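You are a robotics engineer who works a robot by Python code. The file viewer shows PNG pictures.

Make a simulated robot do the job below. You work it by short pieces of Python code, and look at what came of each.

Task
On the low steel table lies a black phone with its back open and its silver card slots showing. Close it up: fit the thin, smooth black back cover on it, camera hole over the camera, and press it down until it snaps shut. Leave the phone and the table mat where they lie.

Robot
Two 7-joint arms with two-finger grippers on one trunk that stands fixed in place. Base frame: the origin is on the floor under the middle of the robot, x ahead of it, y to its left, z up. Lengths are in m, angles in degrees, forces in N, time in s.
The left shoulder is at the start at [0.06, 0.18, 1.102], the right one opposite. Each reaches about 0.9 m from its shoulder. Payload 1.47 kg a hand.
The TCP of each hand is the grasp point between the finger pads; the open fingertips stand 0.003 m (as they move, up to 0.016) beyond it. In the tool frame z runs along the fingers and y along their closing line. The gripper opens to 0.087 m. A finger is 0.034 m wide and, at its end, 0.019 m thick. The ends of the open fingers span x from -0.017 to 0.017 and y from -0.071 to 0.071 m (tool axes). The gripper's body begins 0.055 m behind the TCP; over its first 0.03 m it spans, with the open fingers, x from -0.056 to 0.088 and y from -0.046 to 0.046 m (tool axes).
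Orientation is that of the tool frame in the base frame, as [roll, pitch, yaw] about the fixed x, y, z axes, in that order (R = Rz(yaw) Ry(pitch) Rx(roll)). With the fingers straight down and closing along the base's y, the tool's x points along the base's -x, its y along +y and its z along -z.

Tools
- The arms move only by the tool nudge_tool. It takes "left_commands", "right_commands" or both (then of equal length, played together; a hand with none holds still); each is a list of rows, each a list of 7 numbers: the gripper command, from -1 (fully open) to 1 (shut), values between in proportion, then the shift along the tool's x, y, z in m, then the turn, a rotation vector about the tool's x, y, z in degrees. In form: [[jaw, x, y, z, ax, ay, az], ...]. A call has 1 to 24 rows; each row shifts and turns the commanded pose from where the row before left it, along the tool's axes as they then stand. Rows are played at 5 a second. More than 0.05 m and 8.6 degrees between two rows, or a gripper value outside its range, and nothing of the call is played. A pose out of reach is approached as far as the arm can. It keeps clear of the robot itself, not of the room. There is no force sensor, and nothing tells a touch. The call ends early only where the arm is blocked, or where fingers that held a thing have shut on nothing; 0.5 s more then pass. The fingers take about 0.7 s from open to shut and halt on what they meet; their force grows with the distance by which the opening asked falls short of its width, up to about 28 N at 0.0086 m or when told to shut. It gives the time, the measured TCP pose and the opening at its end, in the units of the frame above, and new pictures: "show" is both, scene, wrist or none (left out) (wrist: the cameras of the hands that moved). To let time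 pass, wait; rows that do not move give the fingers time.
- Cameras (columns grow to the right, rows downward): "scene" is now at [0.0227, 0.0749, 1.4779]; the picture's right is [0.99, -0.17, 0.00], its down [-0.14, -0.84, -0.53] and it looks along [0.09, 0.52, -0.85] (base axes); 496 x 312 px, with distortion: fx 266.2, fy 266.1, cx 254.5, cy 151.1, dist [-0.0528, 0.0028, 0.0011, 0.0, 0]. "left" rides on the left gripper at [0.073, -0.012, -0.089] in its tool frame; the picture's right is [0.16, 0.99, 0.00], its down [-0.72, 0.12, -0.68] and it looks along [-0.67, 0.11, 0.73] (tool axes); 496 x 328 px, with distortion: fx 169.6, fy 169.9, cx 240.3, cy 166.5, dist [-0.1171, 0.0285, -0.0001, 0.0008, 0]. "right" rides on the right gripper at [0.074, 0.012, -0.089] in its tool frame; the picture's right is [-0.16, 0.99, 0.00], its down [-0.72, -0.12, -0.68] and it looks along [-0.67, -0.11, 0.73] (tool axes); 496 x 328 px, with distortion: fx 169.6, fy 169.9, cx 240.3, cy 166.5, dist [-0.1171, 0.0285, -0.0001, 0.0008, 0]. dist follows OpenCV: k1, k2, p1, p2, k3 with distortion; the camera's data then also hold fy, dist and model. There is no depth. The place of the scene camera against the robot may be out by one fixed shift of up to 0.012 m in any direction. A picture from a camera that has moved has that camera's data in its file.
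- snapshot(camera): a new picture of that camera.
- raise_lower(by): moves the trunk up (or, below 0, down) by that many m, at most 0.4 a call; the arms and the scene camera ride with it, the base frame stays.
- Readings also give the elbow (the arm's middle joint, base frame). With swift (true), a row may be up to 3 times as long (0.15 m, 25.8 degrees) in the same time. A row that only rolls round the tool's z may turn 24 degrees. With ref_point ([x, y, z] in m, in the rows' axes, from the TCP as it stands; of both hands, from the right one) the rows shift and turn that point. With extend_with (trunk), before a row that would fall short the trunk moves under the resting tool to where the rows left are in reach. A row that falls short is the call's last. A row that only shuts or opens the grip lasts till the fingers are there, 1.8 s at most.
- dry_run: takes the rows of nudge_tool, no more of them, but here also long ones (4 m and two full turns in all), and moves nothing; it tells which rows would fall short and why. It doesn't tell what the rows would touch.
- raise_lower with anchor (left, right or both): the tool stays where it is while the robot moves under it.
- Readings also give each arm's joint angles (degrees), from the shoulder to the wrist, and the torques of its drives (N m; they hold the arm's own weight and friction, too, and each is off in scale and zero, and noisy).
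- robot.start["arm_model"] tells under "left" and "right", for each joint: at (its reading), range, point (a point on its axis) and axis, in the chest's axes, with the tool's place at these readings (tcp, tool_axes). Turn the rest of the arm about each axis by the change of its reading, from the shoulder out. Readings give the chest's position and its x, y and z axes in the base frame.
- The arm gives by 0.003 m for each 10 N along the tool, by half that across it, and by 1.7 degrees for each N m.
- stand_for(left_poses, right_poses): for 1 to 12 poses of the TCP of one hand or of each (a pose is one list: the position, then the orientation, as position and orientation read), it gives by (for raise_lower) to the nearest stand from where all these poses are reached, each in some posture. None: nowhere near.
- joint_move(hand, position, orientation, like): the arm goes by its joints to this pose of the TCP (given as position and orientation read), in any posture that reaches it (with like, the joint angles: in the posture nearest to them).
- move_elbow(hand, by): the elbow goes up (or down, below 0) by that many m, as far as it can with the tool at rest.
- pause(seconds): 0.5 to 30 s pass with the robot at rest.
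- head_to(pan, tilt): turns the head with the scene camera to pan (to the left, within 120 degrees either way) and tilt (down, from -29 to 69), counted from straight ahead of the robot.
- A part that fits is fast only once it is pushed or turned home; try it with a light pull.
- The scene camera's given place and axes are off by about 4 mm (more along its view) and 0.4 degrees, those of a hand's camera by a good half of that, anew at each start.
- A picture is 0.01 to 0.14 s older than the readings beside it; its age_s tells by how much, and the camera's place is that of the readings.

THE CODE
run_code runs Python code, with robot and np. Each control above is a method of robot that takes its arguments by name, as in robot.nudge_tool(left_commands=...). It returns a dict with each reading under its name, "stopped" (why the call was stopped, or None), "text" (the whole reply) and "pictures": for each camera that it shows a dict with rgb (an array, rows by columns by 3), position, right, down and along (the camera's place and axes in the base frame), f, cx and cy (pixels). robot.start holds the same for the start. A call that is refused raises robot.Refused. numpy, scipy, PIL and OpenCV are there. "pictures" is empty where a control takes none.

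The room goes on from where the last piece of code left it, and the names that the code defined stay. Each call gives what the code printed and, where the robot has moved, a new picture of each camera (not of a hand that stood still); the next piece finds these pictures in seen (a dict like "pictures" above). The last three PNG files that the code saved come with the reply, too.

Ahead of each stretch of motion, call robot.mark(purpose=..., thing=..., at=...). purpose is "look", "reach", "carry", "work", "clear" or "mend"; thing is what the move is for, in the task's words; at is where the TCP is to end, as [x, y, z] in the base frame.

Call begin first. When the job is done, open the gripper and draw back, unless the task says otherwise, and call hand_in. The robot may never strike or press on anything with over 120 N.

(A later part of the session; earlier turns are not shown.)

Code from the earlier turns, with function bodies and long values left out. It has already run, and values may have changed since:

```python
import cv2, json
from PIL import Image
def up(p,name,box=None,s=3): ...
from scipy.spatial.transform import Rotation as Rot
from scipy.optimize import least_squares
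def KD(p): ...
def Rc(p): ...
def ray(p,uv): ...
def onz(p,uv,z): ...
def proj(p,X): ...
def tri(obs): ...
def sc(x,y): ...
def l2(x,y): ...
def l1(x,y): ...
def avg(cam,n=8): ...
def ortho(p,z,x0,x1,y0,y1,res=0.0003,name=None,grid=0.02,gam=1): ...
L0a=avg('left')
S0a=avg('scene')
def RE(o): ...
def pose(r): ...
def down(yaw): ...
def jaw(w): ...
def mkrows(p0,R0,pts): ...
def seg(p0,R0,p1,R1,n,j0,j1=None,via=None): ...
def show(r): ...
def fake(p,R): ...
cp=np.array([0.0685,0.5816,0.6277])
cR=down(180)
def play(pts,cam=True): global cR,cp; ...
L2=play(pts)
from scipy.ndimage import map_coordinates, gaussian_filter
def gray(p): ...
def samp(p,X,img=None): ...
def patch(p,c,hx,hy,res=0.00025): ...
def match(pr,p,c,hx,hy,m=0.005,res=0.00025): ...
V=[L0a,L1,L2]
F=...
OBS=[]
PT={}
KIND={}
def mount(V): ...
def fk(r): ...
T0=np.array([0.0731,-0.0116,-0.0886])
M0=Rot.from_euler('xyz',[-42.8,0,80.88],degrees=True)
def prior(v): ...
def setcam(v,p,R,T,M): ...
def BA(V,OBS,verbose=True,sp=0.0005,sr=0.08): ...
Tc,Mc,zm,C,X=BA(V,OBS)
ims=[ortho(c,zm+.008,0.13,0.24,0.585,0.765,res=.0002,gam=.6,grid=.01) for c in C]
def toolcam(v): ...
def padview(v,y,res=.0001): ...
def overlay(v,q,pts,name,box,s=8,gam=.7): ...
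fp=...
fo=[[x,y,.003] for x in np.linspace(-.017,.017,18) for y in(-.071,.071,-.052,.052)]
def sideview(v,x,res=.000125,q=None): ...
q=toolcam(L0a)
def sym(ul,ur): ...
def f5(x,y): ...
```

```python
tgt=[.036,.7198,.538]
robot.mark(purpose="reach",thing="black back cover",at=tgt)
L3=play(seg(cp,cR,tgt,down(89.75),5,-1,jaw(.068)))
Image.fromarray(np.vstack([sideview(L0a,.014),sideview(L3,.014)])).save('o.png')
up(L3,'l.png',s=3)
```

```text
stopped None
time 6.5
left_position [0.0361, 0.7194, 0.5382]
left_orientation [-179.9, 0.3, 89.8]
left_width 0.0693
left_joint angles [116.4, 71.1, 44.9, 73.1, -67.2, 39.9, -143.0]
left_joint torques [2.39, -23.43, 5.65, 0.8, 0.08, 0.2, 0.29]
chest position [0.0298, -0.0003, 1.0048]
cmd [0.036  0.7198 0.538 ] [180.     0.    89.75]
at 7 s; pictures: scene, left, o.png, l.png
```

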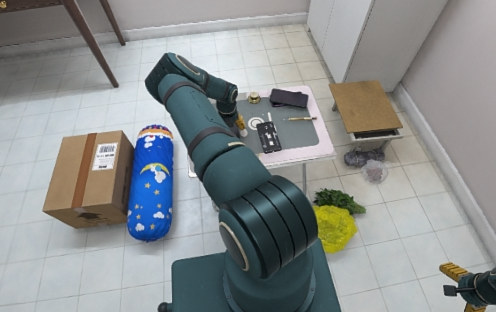

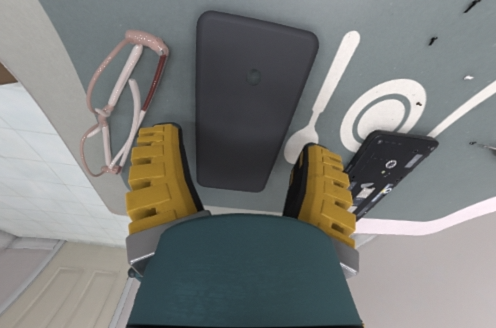

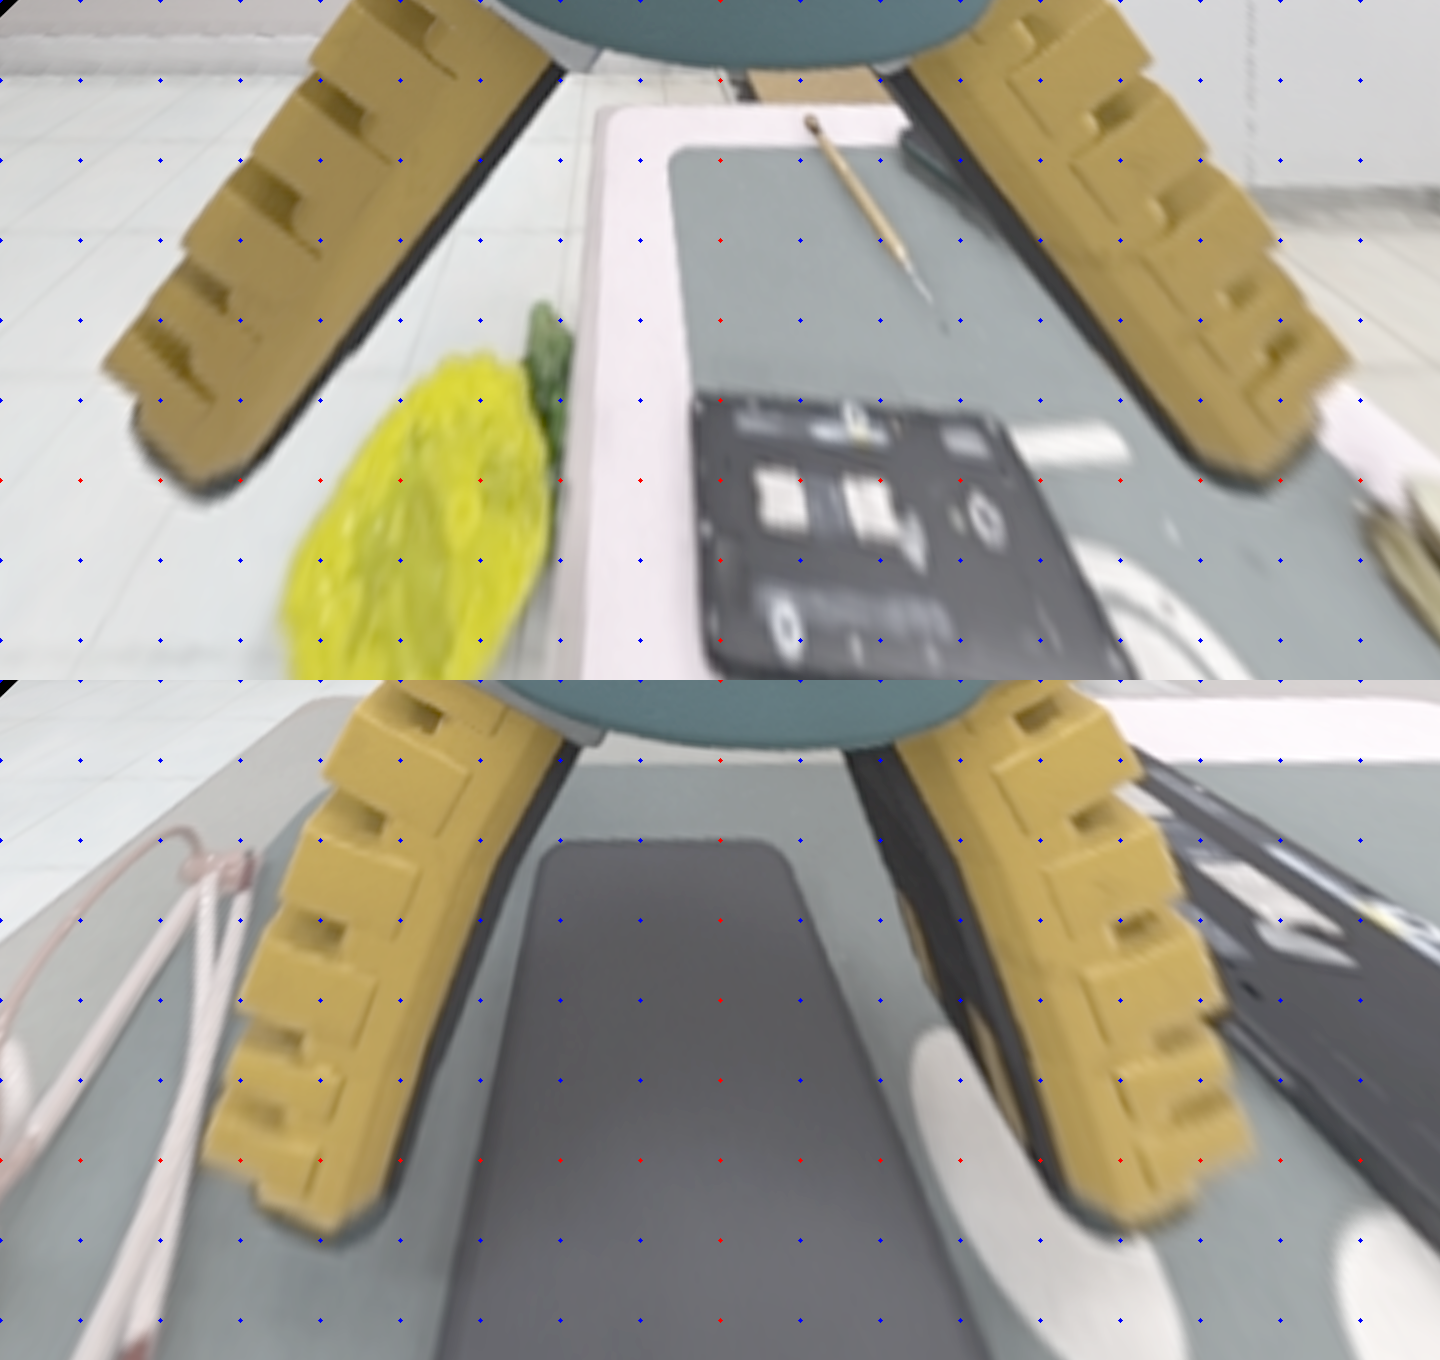

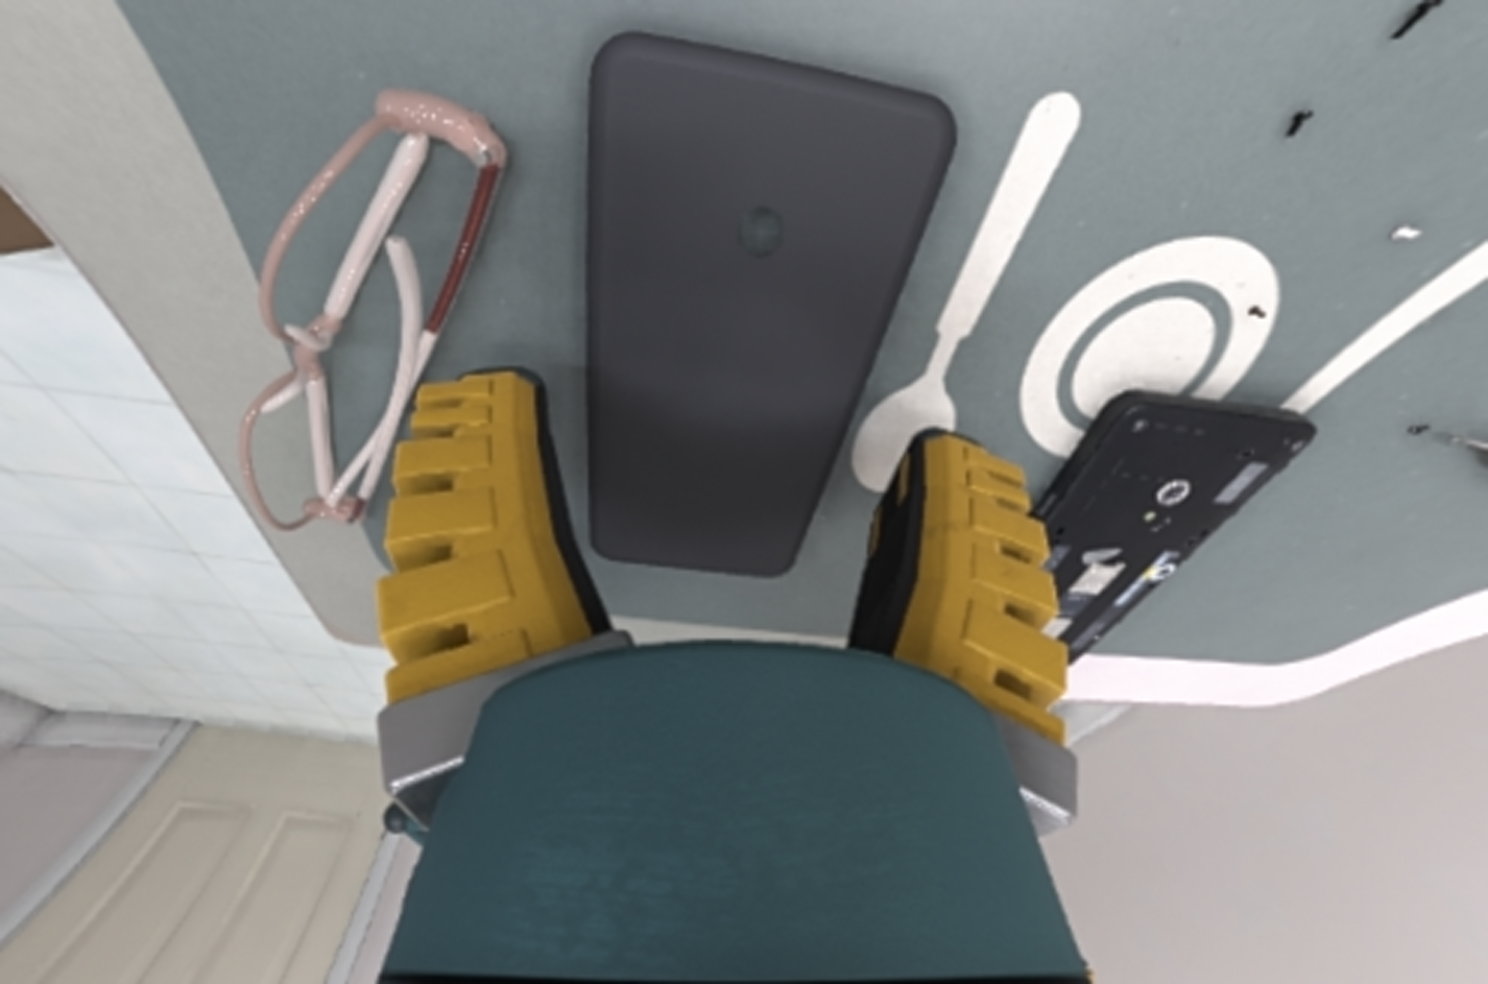

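```python
def addview(L,keys,ref=None,thr=.8):
    p,R=prior(L);gray(L);q=setcam(L,p,R,Tc,Mc);i=len(V);V.append(L)
    for k in keys:
        rv,c,hx,hy,kind,vs=F[k]
        c=X[k] if k in X else PT[k]
        uv,s,d=match(C[rv if ref is None else ref],q,c,hx,hy);print(k,round(float(s),3),None if d is None else (d[:2]*1000).round(2))
        if s>thr: OBS.append((k,i,uv))
F['scrb']=(2,[.142,.805,.506],.005,.005,'f',[]);PT['scrb']=onz(C[2],proj(L2,[.142,.805,.505]),.5028)[0];KIND['scrb']='f';OBS.append(('scrb',2,proj(C[2],PT['scrb'])[0]))
PT['scr2']=onz(C[2],[o[2] for o in OBS if o[0]=='scr2'][0],.5028)[0]
addview(L3,['sp_tip','sp_neck','plate','plateL','scrb','scr2','scr3','cam','flash','label','screwTL','ringR'])
Tc,Mc,zm,C,X=BA(V,OBS)
from scipy.spatial import ConvexHull
def rrect(W,Ln,rc,n=8):
    o=[]
    for k,(sx,sy) in enumerate([(1,1),(-1,1),(-1,-1),(1,-1)]):
        a=np.radians(90*k+np.linspace(0,90,n));o.append(np.c_[sx*(W/2-rc)+rc*np.cos(a),sy*(Ln/2-rc)+rc*np.sin(a)])
    return np.vstack(o)
def slab(W,Ln,H,rc,rf,rb=0):
    o=[]
    for a in np.radians(np.linspace(0,90,5)):
        d=rf*(1-np.cos(a));p=rrect(W-2*d,Ln-2*d,max(rc-d,1e-4));o.append(np.c_[p,np.full(len(p),H-rf+rf*np.sin(a))])
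        d=rb*(1-np.cos(a));p=rrect(W-2*d,Ln-2*d,max(rc-d,1e-4));o.append(np.c_[p,np.full(len(p),rb-rb*np.sin(a))])
    return np.vstack(o)
def sil(c,P3,z):
    o=c['position'];Q=(o+(P3-o)*((z-o[2])/(P3[:,2]-o[2]))[:,None])[:,:2];return Q,ConvexHull(Q)
def fmask(v):
    if 'fm' not in v:
        h=cv2.cvtColor(v['rgb'],cv2.COLOR_RGB2HSV);m=((h[...,0]>12)&(h[...,0]<32)&(h[...,1]>130)).astype(np.uint8);m=cv2.morphologyEx(m,cv2.MORPH_OPEN,np.ones((5,5)))
        v['fm']=cv2.dilate(m,np.ones((13,33),np.uint8));v['fm'][210:,120:365]=1
    return v['fm']
def edges(c,P3,z,step=.002,rng=2.5,mincon=10):
    Q,h=sil(c,P3,z);poly=Q[h.vertices];poly=np.vstack([poly,poly[:1]]);s=np.r_[0,np.cumsum(np.linalg.norm(np.diff(poly,axis=0),axis=1))]
    t=np.arange(0,s[-1],step);f=lambda t:np.c_[np.interp(t%s[-1],s,poly[:,0]),np.interp(t%s[-1],s,poly[:,1]),np.full(len(t),z)]
    u=proj(c,f(t));tg=proj(c,f(t+.0007))-proj(c,f(t-.0007));tg/=np.linalg.norm(tg,axis=1)[:,None];n=np.c_[tg[:,1],-tg[:,0]];n*=np.sign(((u-u.mean(0))*n).sum(1))[:,None]
    k=np.arange(-rng-.5,rng+.51,.1);out=[];m=fmask(c);g=gaussian_filter(gray(c),.5)
    S=u[:,None,None,:]+n[:,None,None,:]*k[None,:,None,None]+tg[:,None,None,:]*np.array([-1,0,1.])[None,None,:,None]
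    I=map_coordinates(g,[S[...,1],S[...,0]],order=3,mode='nearest').mean(2);D=I[:,10:]-I[:,:-10];kk=k[5:-5]
    for i in range(len(u)):
        a,b=int(round(u[i,0])),int(round(u[i,1]))
        if not(3<a<492 and 3<b<324) or m[b,a]: continue
        j=D[i].argmax()
        if j in(0,len(kk)-1) or D[i,j]<mincon*.5: continue
        out.append(u[i]+n[i]*kk[j])
    return np.array(out)
def sdist(c,P3,z,E):
    Q,h=sil(c,P3,z);return (E[:,:2]@h.equations[:,:2].T+h.equations[:,2]).max(1)
def cmodel(x): return Rot.from_euler('z',x[2],degrees=True).apply(slab(*(x[3:8]*1e-3)))+[x[0]*1e-3,x[1]*1e-3,zm]
xc=np.array([35,720.7,-.3,73.4,147.5,5,8,2.])
for it in range(3):
    Eu=[edges(c,cmodel(xc),zm) for c in C];E=[onz(c,e,zm) for c,e in zip(C,Eu)];wt=[.5,.7,1,1.3]
    s=least_squares(lambda x:np.concatenate([w*sdist(c,cmodel(x),zm,e)*1e3 for c,e,w in zip(C,E,wt)]+[[(x[7]-2)*.3]]),xc,loss='soft_l1',f_scale=.2,diff_step=1e-5);xc=s.x
    print(xc,[np.std(sdist(c,cmodel(xc),zm,e)*1e3).round(2) for c,e in zip(C,E)])
ims=[ortho(C[3],zm+.005,-0.03,0.1,0.63,0.81,res=.0002,gam=.7,grid=.01),ortho(C[3],zm+.009,0.13,0.24,0.585,0.765,res=.0002,gam=.6,grid=.01)]
Image.fromarray(np.hstack([i[:900] for i in ims])).save('o.png')
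```

```text
sp_tip 0.999 [ 0.84 -0.05]
sp_neck 0.995 [ 0.83 -0.58]
plate 0.996 [ 1.3  -0.28]
plateL 0.997 [ 0.97 -0.57]
scrb 0.99 [ 0.92 -0.02]
scr2 0.978 [ 2.3  -0.42]
scr3 0.97 [ 2.27 -0.66]
cam 0.964 [ 1.77 -0.88]
flash 0.992 [ 1.64 -1.3 ]
label 0.995 [ 1.92 -0.92]
screwTL 0.983 [ 1.66 -0.87]
ringR 0.972 [ 1.91 -1.35]
cost 14.05647631008298 mount [-0.6524  0.0499  0.0037  0.0978 -0.0936  0.0132] [0.7453 0.7022 1.8    0.0742 0.0894 0.1918] zm 0.5028000120102697 2.004746850852507 zt 0.5025666519119076
0 [-0.05 -0.28 -0.22 -0.06  0.    0.02] [0.0683 0.5817 0.7225] [179.9777   0.0191 179.9947]
1 [ 0.07  0.31  0.36  0.04 -0.03 -0.03] [0.0683 0.582  0.6282] [179.9628   0.0932 179.9481]
2 [ 0.05 -0.03  0.26  0.02 -0.01 -0.03] [0.0327 0.7157 0.5951] [-179.9161    0.1204   89.9707]
3 [-0.08 -0.   -0.39 -0.01  0.01  0.04] [0.0355 0.7196 0.5376] [-179.9108    0.2434   89.9194]
sp_tip [0.0922 0.7954 0.5028] [(2, [0.03, -0.07]), (0, [-0.14, -0.05]), (1, [0.01, -0.04]), (3, [-0.0, 0.03])]
sp_bowl [0.0927 0.71   0.5028] [(2, [-0.01, 0.11]), (0, [0.07, 0.03]), (1, [0.07, 0.02])]
sp_neck [0.0911 0.7417 0.5028] [(2, [0.04, -0.08]), (0, [-0.15, -0.02]), (1, [-0.05, -0.04]), (3, [-0.03, -0.02])]
spot [-0.0302  0.6929  0.5028] [(2, [-0.01, -0.0]), (0, [-0.0, 0.0])]
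plate [0.1473 0.768  0.5028] [(2, [0.02, -0.1]), (0, [-0.03, 0.04]), (3, [-0.03, 0.06])]
plateL [0.1189 0.7506 0.5028] [(2, [-0.1, 0.09]), (0, [0.12, 0.08]), (1, [0.02, 0.04]), (3, [0.04, -0.02])]
fork [0.2131 0.7941 0.5028] [(2, [0.01, 0.02]), (0, [0.06, 0.0])]
scr [0.1451 0.8114 0.5041] [(2, [-0.02, -0.02]), (0, [0.06, -0.06]), (1, [-0.06, 0.11])]
scr2 [0.1866 0.791  0.5052] [(2, [-0.05, 0.14]), (3, [0.02, -0.09])]
scr3 [0.2581 0.7457 0.5041] [(2, [0.04, -0.03]), (0, [-0.02, -0.07]), (3, [-0.01, 0.03])]
tspot [0.0808 0.5974 0.5028] [(2, [0.12, 0.01]), (0, [-0.04, -0.1]), (1, [0.02, -0.02])]
pink [0.1356 0.6004 0.5027] [(2, [-0.03, -0.02]), (0, [0.0, 0.04]), (1, [-0.01, -0.01])]
cam [0.1863 0.7149 0.5125] [(2, [0.06, -0.02]), (0, [0.03, 0.03]), (1, [-0.01, -0.03]), (3, [-0.05, 0.02])]
flash [0.1867 0.7034 0.512 ] [(2, [-0.1, 0.08]), (0, [0.03, 0.11]), (1, [-0.0, -0.11]), (3, [0.09, -0.04])]
label [0.2078 0.7217 0.512 ] [(2, [0.0, -0.01]), (0, [-0.06, 0.01]), (1, [0.04, -0.02]), (3, [0.0, 0.01])]
screwTL [0.1558 0.735  0.5113] [(2, [0.09, 0.07]), (0, [0.03, -0.08]), (3, [-0.03, -0.04])]
screwL [0.1568 0.6746 0.5117] [(2, [-0.05, -0.02]), (0, [-0.05, 0.05]), (1, [0.03, 0.03])]
ringR [0.2162 0.6772 0.5117] [(2, [-0.04, -0.05]), (0, [-0.04, -0.05]), (1, [0.01, 0.12]), (3, [0.01, 0.01])]
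slot1 [0.1872 0.6697 0.5127] [(0, [0.01, -0.0]), (1, [-0.0, 0.0])]
slot2 [0.1901 0.6346 0.5131] [(0, [0.03, -0.0]), (1, [-0.02, 0.0])]
ringL [0.162  0.627  0.5113] [(0, [0.04, -0.0]), (1, [-0.03, 0.0])]
scrb [0.1432 0.8044 0.5028] [(2, [0.01, -0.06]), (3, [-0.01, 0.04])]
[ 35.4495 720.286   -0.2999  74.0342 148.7369   4.4186   9.3767   1.0744] [np.float64(0.16), np.float64(0.14), np.float64(0.14), np.float64(0.12)]
[ 35.4458 720.2813  -0.3013  74.0272 148.7414   4.4382   9.4246   1.0819] [np.float64(0.48), np.float64(0.27), np.float64(0.15), np.float64(0.12)]
[ 35.4485 720.2817  -0.2999  74.0279 148.7443   4.434    9.4281   1.086 ] [np.float64(0.48), np.float64(0.27), np.float64(0.15), np.float64(0.12)]
at 7 s; pictures: o.png
```

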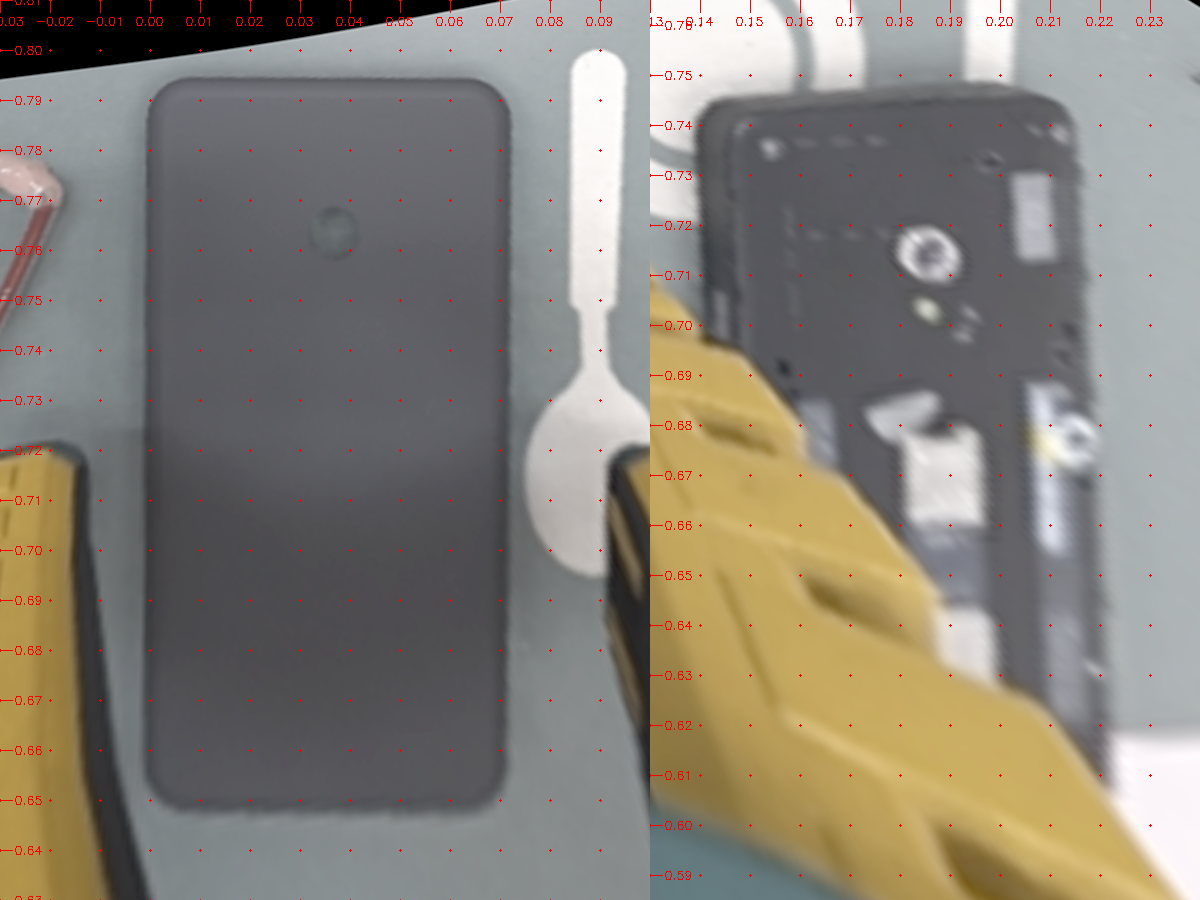

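```python
tgt=[.036,.7203,.5148]
robot.mark(purpose="reach",thing="black back cover",at=tgt)
L4=play(seg(cp,cR,tgt,down(89.65),4,jaw(.068)))
def torq(n=10):
    rs=[robot.snapshot(camera='left') for i in range(n)]
    return rs
rs=torq(2);print(rs[0].keys(),rs[0]['text'])
addview(L4,['sp_tip','sp_neck','plate','plateL','scrb','scr2','scr3','cam','flash','label','screwTL','ringR'],ref=3,thr=.9)
Tc,Mc,zm,C,X=BA(V,OBS,False)
up(L4,'l.png',s=3)
Image.fromarray(np.vstack([sideview(L3,.014),sideview(L4,.014)])).save('o.png')
```

```text
stopped None
time 7.9
left_position [0.0357, 0.7212, 0.5158]
left_orientation [-179.9, 0.3, 89.8]
left_width 0.0693
left_joint angles [114.9, 74.3, 44.0, 69.4, -67.3, 39.4, -144.2]
left_joint torques [2.7, -22.67, 5.78, 0.32, 0.23, 0.36, 0.21]
chest position [0.0299, -0.0004, 1.0048]
cmd [0.036  0.7203 0.5148] [180.     0.    89.65]
dict_keys(['stopped', 'text', 'taken', 'pictures']) taken
sp_tip 1.0 [0.96 0.46]
sp_neck 0.0 None
plate 0.997 [1.3  0.34]
plateL 0.998 [1.12 0.24]
scrb 0.992 [1.35 0.42]
scr2 0.0 None
scr3 0.632 [ 1.66 -0.47]
cam 0.983 [ 1.72 -0.14]
flash 0.995 [ 1.83 -0.05]
label 0.996 [ 1.83 -0.13]
screwTL 0.989 [ 1.75 -0.18]
ringR 0.977 [ 2.01 -0.48]
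cost 17.79768114981503 mount [-1.0252  0.1827  0.0178  0.0984 -0.089   0.0186] [0.683  0.6566 1.7999 0.0721 0.0877 0.1917] zm 0.5031784865257163 1.9302252852092106 zt 0.5029553830770156
0 [-0.04 -0.26 -0.28 -0.06 -0.    0.02] [0.0683 0.5818 0.7224] [179.9802   0.021  179.9949]
1 [ 0.07  0.31  0.41  0.04 -0.03 -0.03] [0.0683 0.582  0.6283] [179.9602   0.0998 179.9497]
2 [ 0.25  0.11  0.35  0.02 -0.02 -0.03] [0.0329 0.7159 0.5952] [-179.9278    0.1221   89.9663]
3 [ 0.13  0.14 -0.22 -0.02 -0.01  0.03] [0.0357 0.7197 0.5378] [-179.9276    0.2508   89.912 ]
4 [-0.42 -0.3  -0.27  0.02  0.03  0.01] [0.0352 0.7198 0.5151] [-179.8324    0.2399   89.909 ]
at 8 s; pictures: scene, left, l.png, o.png
```

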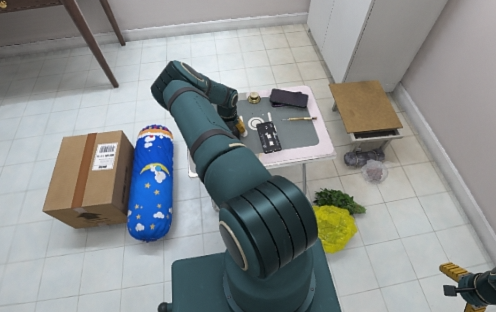

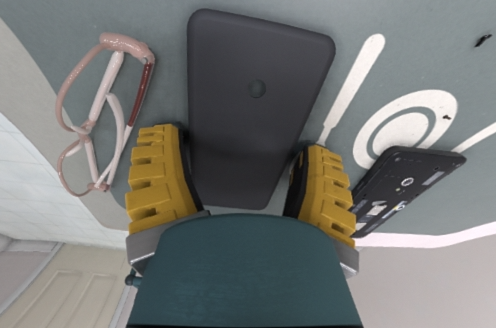

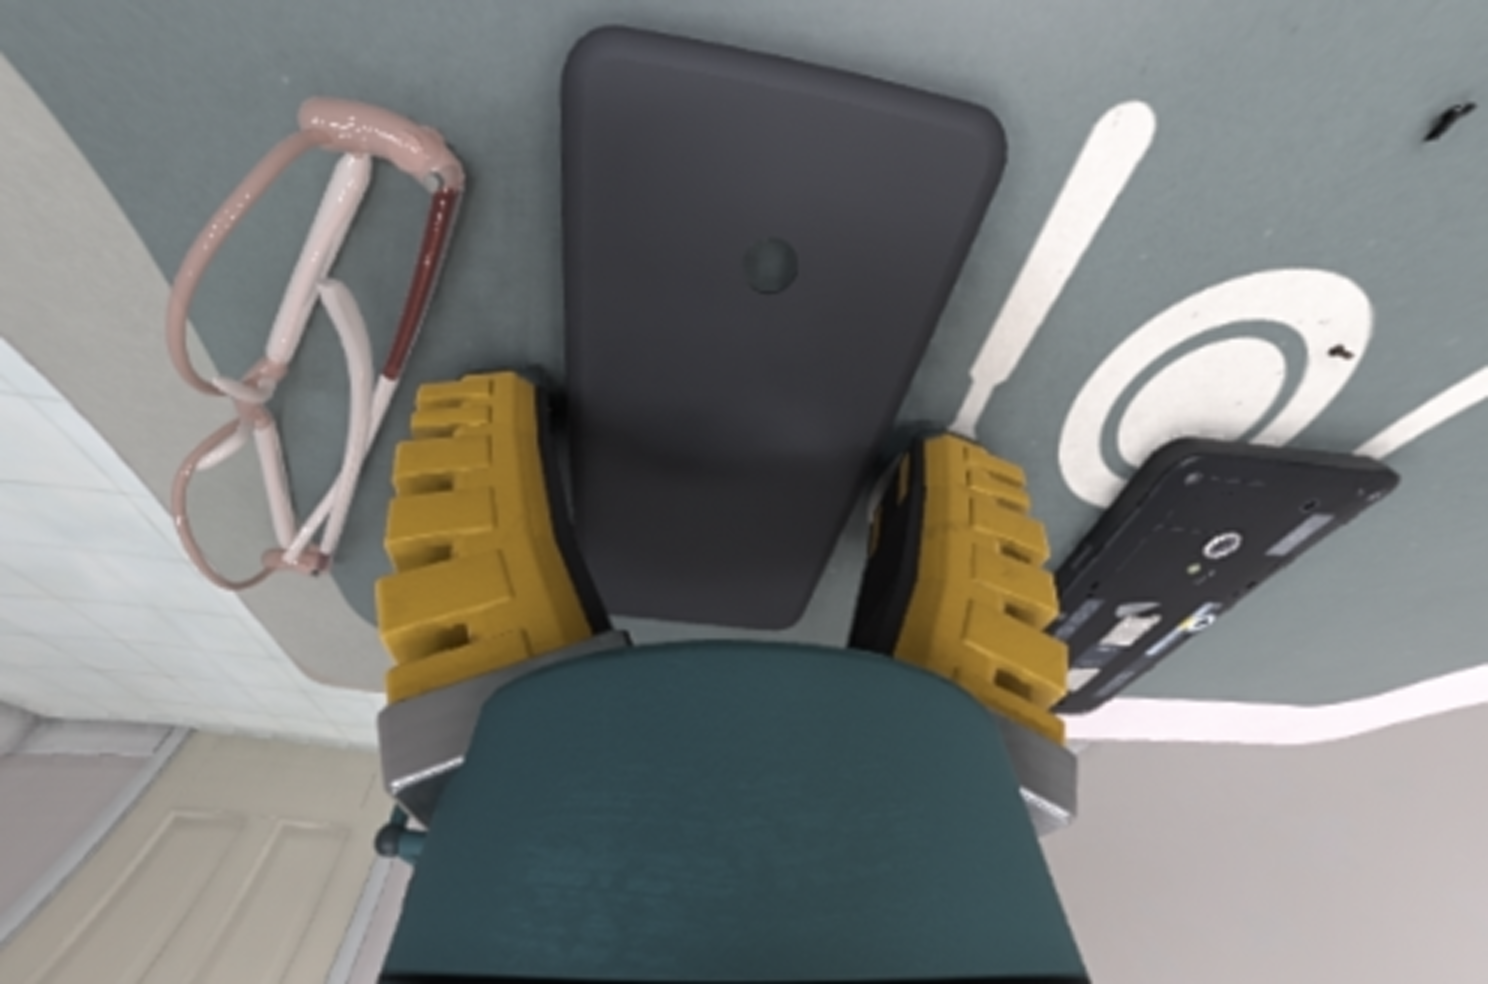

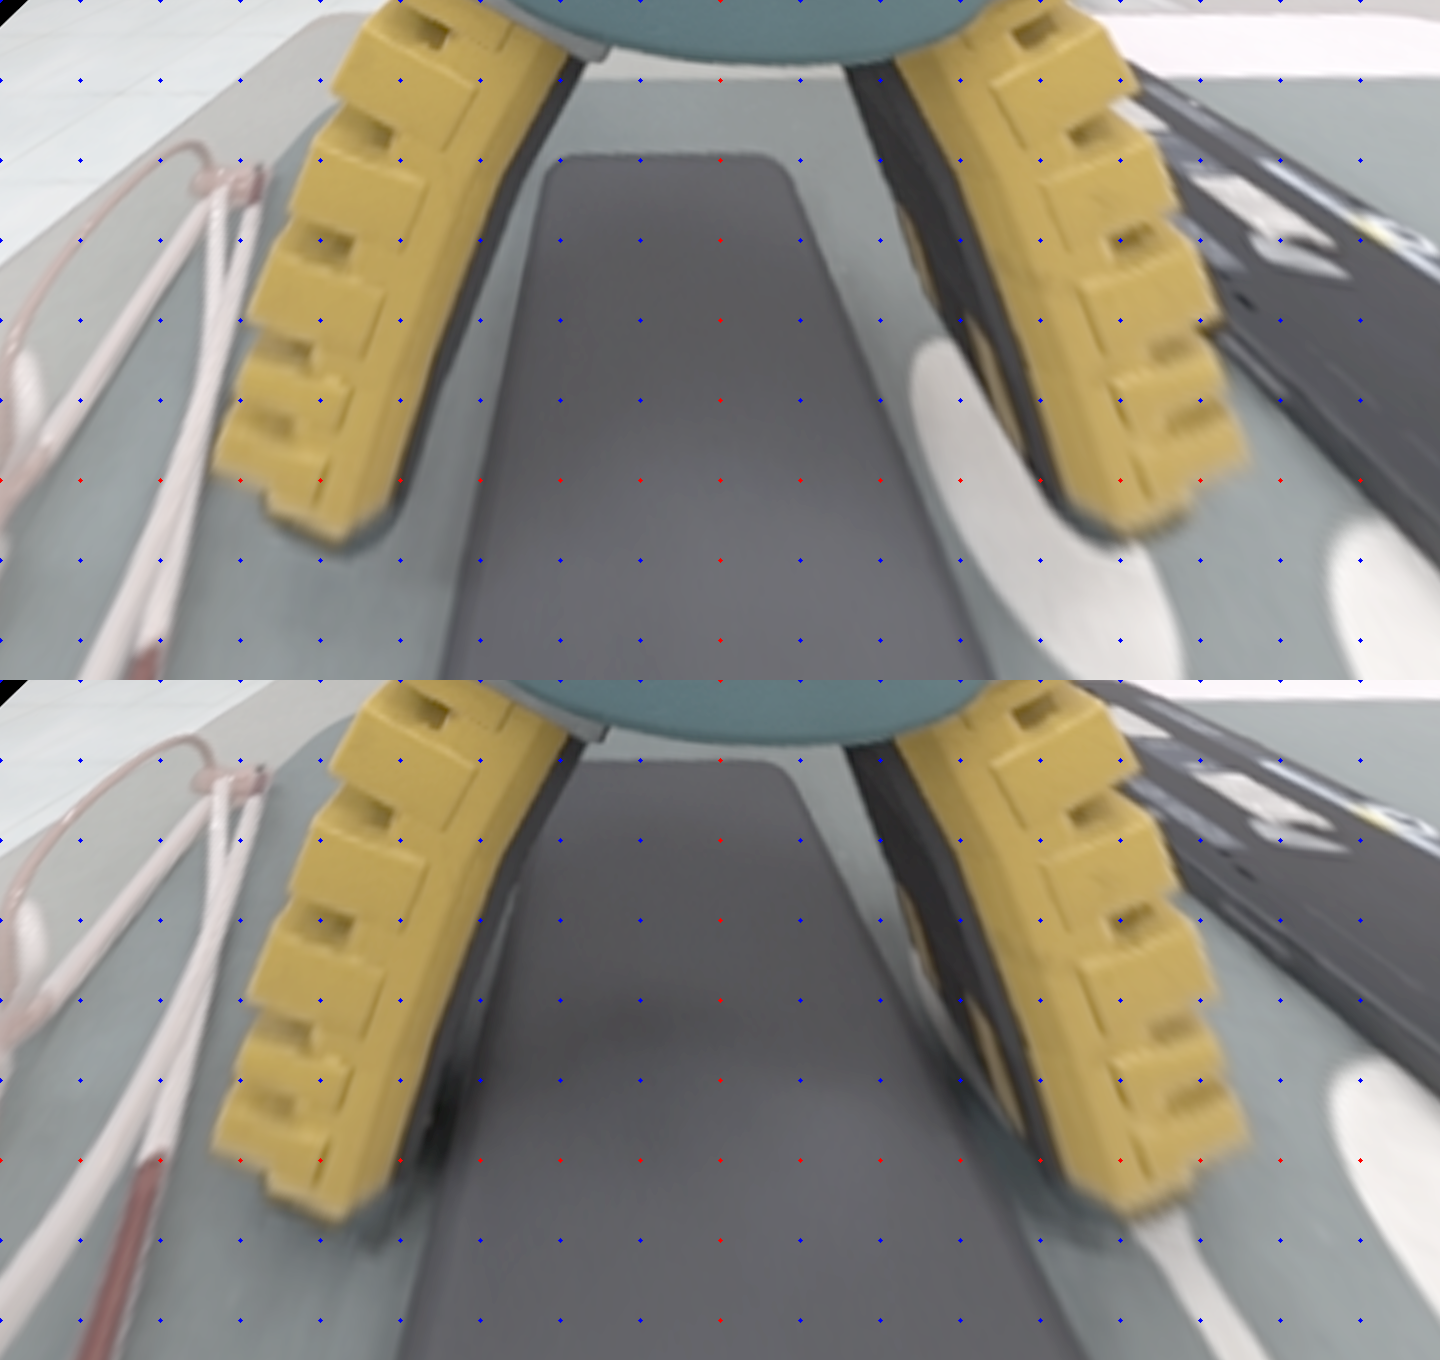

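```python
robot.mark(purpose="reach",thing="black back cover",at=list(cp))
JG=jaw(.055)
L5=play([(cp,cR,jaw(.062)),(cp,cR,JG)])
def loc(L,keys,ref,thr=.9,m=.003,verbose=True):
    p,R=prior(L);gray(L);q=setcam(L,p,R,Tc,Mc)
    for it in range(2):
        ob=[]
        for k in keys:
            rv,c,hx,hy,kind,vs=F[k];uv,s,d=match(C[ref],q,X[k],hx,hy,m=m)
            if s>thr: ob.append((k,uv))
        f=lambda x:setcam(L,p+x[:3]*1e-3,Rot.from_rotvec(x[3:],degrees=True)*R,Tc,Mc)
        s=least_squares(lambda x:np.r_[x[:3]/.6,x[3:]/.1,(proj(f(x),[X[k] for k,u in ob])-np.array([u for k,u in ob])).ravel()/.15],np.zeros(6),jac='3-point');q=f(s.x)
    print('loc',[k for k,u in ob],round(s.cost,1),q['tp'],q['tR'].as_euler('xyz',degrees=True));return q
c5=loc(L5,['sp_tip','plate','plateL','scrb','cam','flash','label','screwTL','ringR'],4)
up(L5,'l.png',s=3)
Image.fromarray(np.vstack([sideview(L4,.014),sideview(L5,.014)])).save('o.png')
```

```text
stopped None
time 8.8
left_position [0.0348, 0.7204, 0.5156]
left_orientation [-179.8, 0.2, 89.4]
left_width 0.0591
left_joint angles [114.9, 74.2, 44.0, 69.5, -67.3, 39.5, -144.6]
left_joint torques [2.82, -22.3, 5.35, 0.68, 0.16, 0.21, 0.26]
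chest position [0.0299, -0.0005, 1.0048]
cmd [0.036  0.7203 0.5148] [180.     0.    89.65]
loc ['sp_tip', 'plate', 'plateL', 'scrb', 'cam', 'flash', 'label', 'screwTL', 'ringR'] 1.9 [0.0353 0.7206 0.5156] [-179.8238    0.1729   89.4134]
at 9 s; pictures: scene, left, l.png, o.png
```

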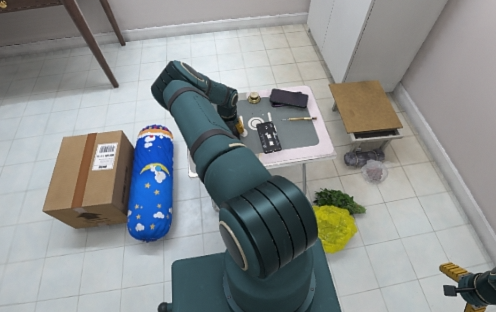

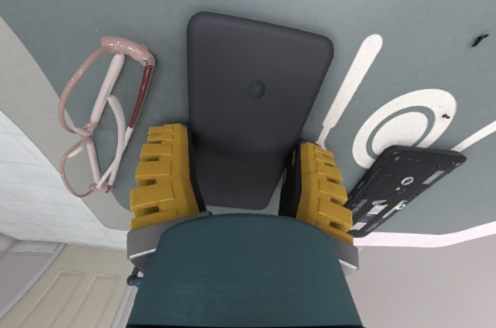

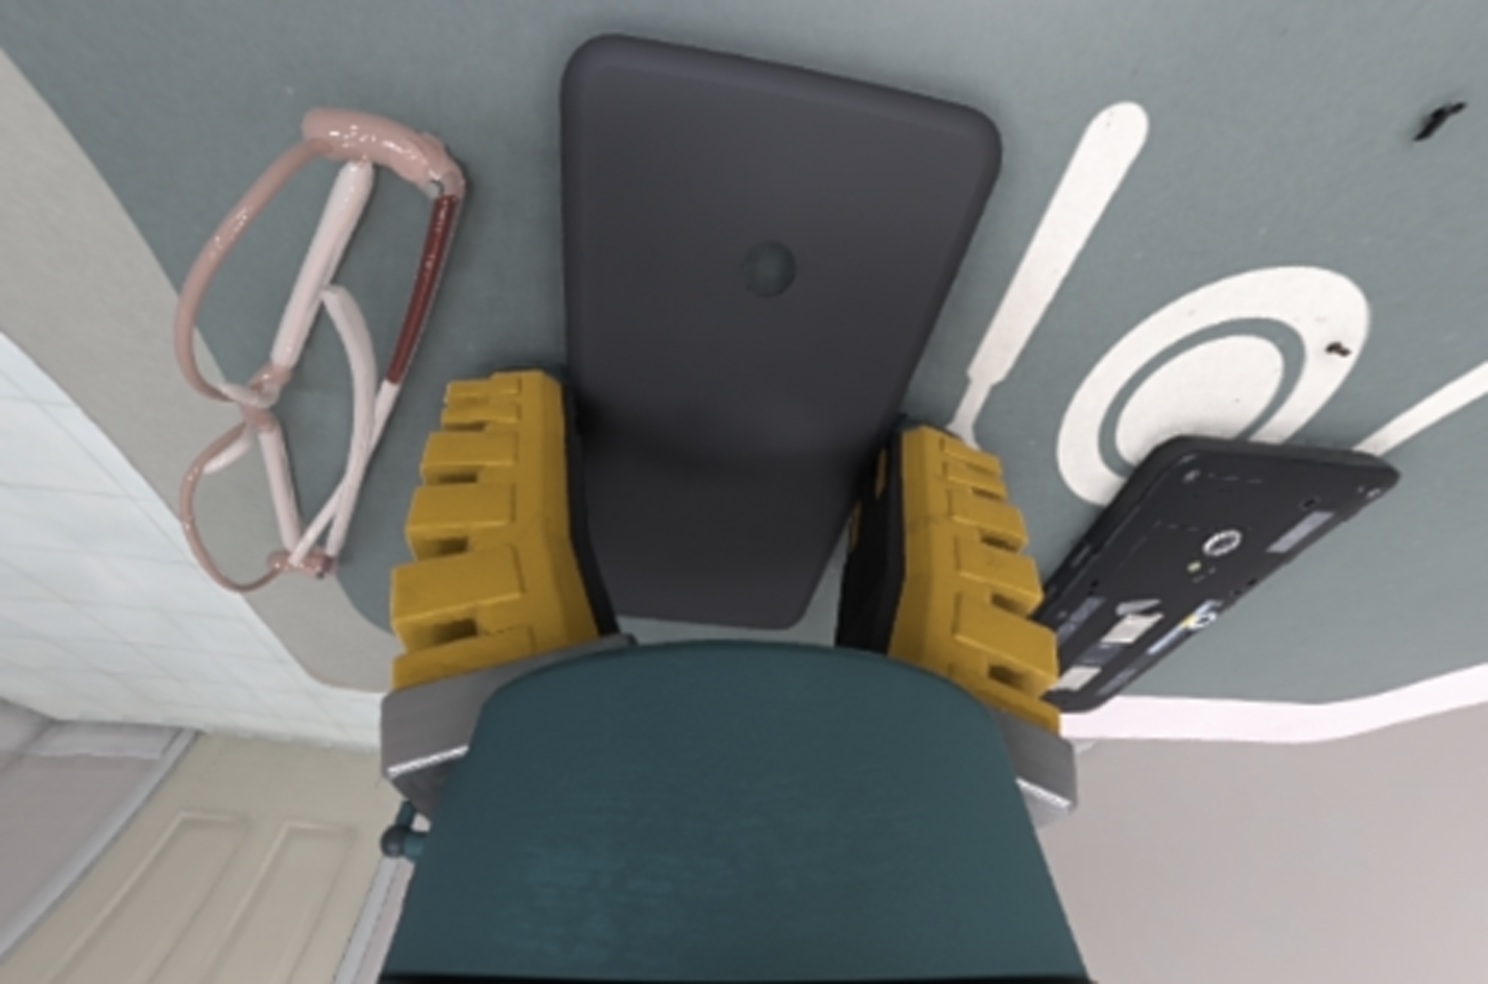

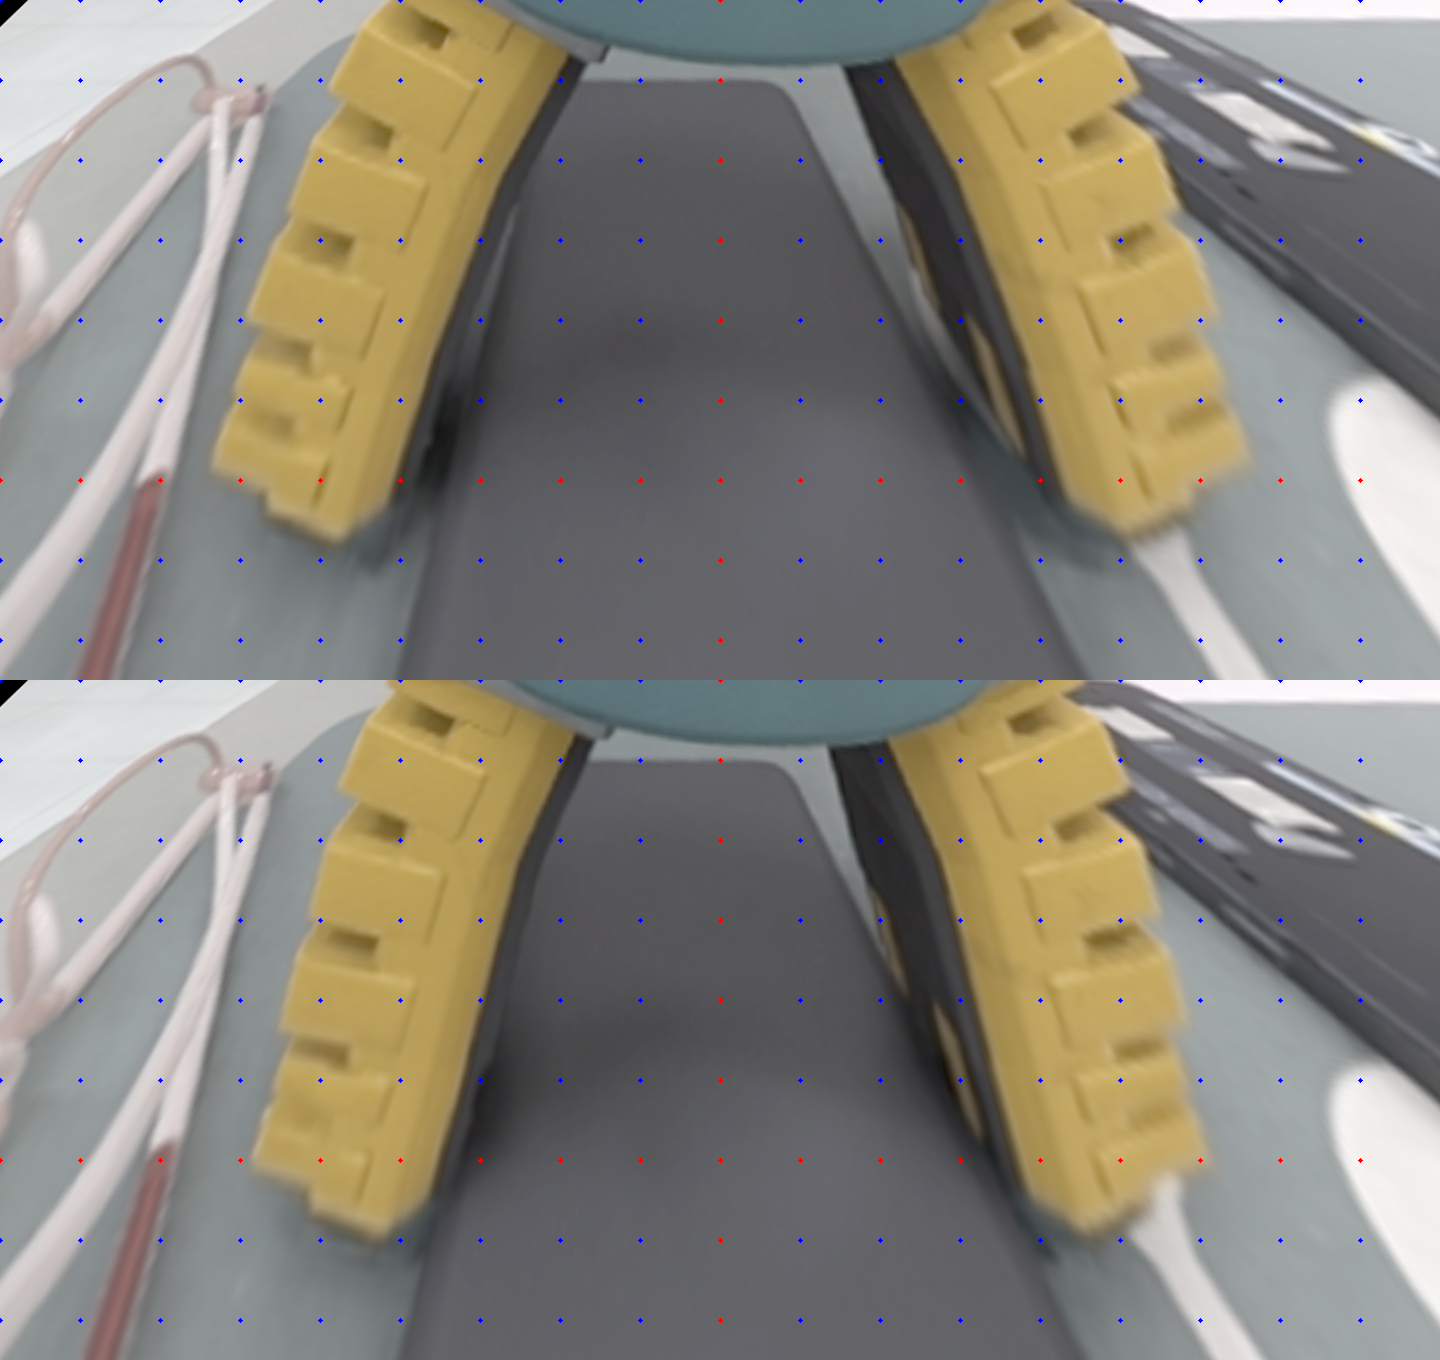

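```python
tgt=[.038,.7197,.540]
robot.mark(purpose="carry",thing="black back cover",at=tgt)
L6=play(seg(cp,cR,tgt,cR,4,JG,via=[[.036,.7203,.532]]))
c6=loc(L6,['sp_tip','plate','plateL','scrb','cam','flash','label','screwTL','ringR'],3)
up(L6,'l.png',s=3)
```

```text
stopped None
time 10.0
left_position [0.0387, 0.7203, 0.5378]
left_orientation [-179.8, 0.2, 89.4]
left_width 0.0564
left_joint angles [115.8, 70.6, 44.2, 73.4, -66.7, 39.6, -143.2]
left_joint torques [2.45, -22.45, 6.22, 0.04, 0.24, 0.35, 0.2]
chest position [0.03, -0.0002, 1.0048]
cmd [0.038  0.7197 0.54  ] [180.     0.    89.65]
loc ['sp_tip', 'plate', 'plateL', 'scrb', 'cam', 'flash', 'label', 'screwTL', 'ringR'] 2.7 [0.0378 0.7199 0.5393] [-179.7809    0.1295   89.4259]
at 10 s; pictures: scene, left, l.png
```

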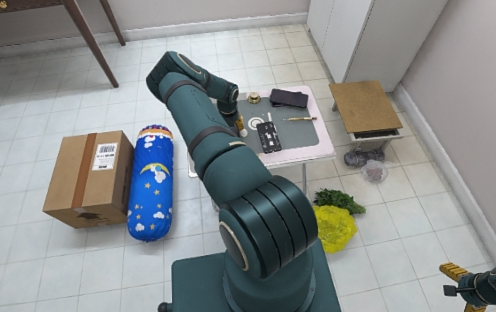

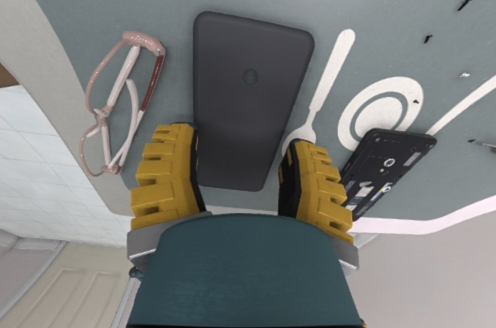

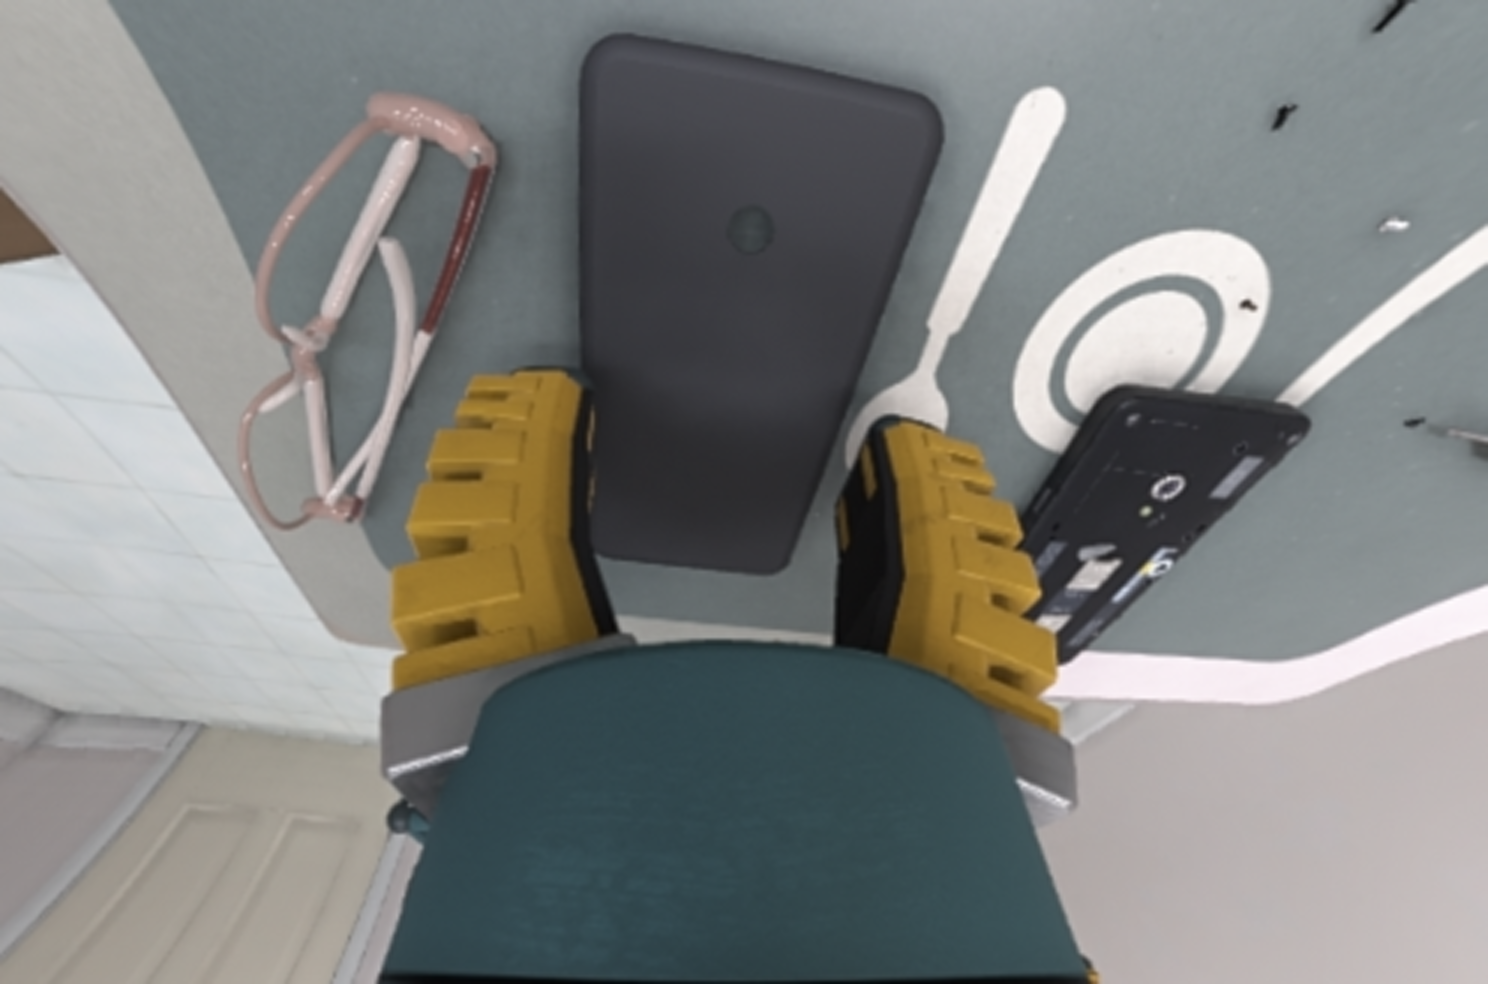

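```python
Image.fromarray(np.vstack([sideview(L5,.013),sideview(L6,.013)])).save('o.png')
def crop(v,box,s,gam=.5):
    im=cv2.resize(np.ascontiguousarray(v['f32'][box[1]:box[3],box[0]:box[2]]),None,fx=s,fy=s,interpolation=cv2.INTER_CUBIC);return (255*(np.clip(im,0,255)/255.)**gam).astype(np.uint8)
Image.fromarray(np.vstack([np.hstack([crop(v,(150,110,215,170),7) for v in (L3,L4,L5,L6)]),np.hstack([crop(v,(268,128,333,198),7) for v in (L3,L4,L5,L6)])])).save('l.png')
def fitflat(c,x0):
    x=x0.copy()
    for it in range(2):
        e=onz(c,edges(c,cmodel(x),zm),zm)
        s=least_squares(lambda y:sdist(c,cmodel(np.r_[x[:3]+y-10,x[3:]]),zm,e)*1e3,np.full(3,10.),loss='soft_l1',f_scale=.2,diff_step=1e-4);x[:3]+=s.x-10
    return x,np.median(abs(s.fun))
for c in (C[3],C[4],c5,c6): print(fitflat(c,xc))
```

```text
(array([ 35.6849, 720.1189,  -0.4157,  74.0279, 148.7443,   4.434 ,
         9.4281,   1.086 ]), np.float64(0.07722326935620266))
(array([ 35.6406, 720.077 ,  -0.3866,  74.0279, 148.7443,   4.434 ,
         9.4281,   1.086 ]), np.float64(0.05082386565527855))
(array([ 35.8532, 720.1248,  -0.446 ,  74.0279, 148.7443,   4.434 ,
         9.4281,   1.086 ]), np.float64(0.07637124762310821))
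(array([ 35.9284, 719.9711,  -0.5126,  74.0279, 148.7443,   4.434 ,
         9.4281,   1.086 ]), np.float64(0.0587825890549943))
at 10 s; pictures: o.png, l.png
```

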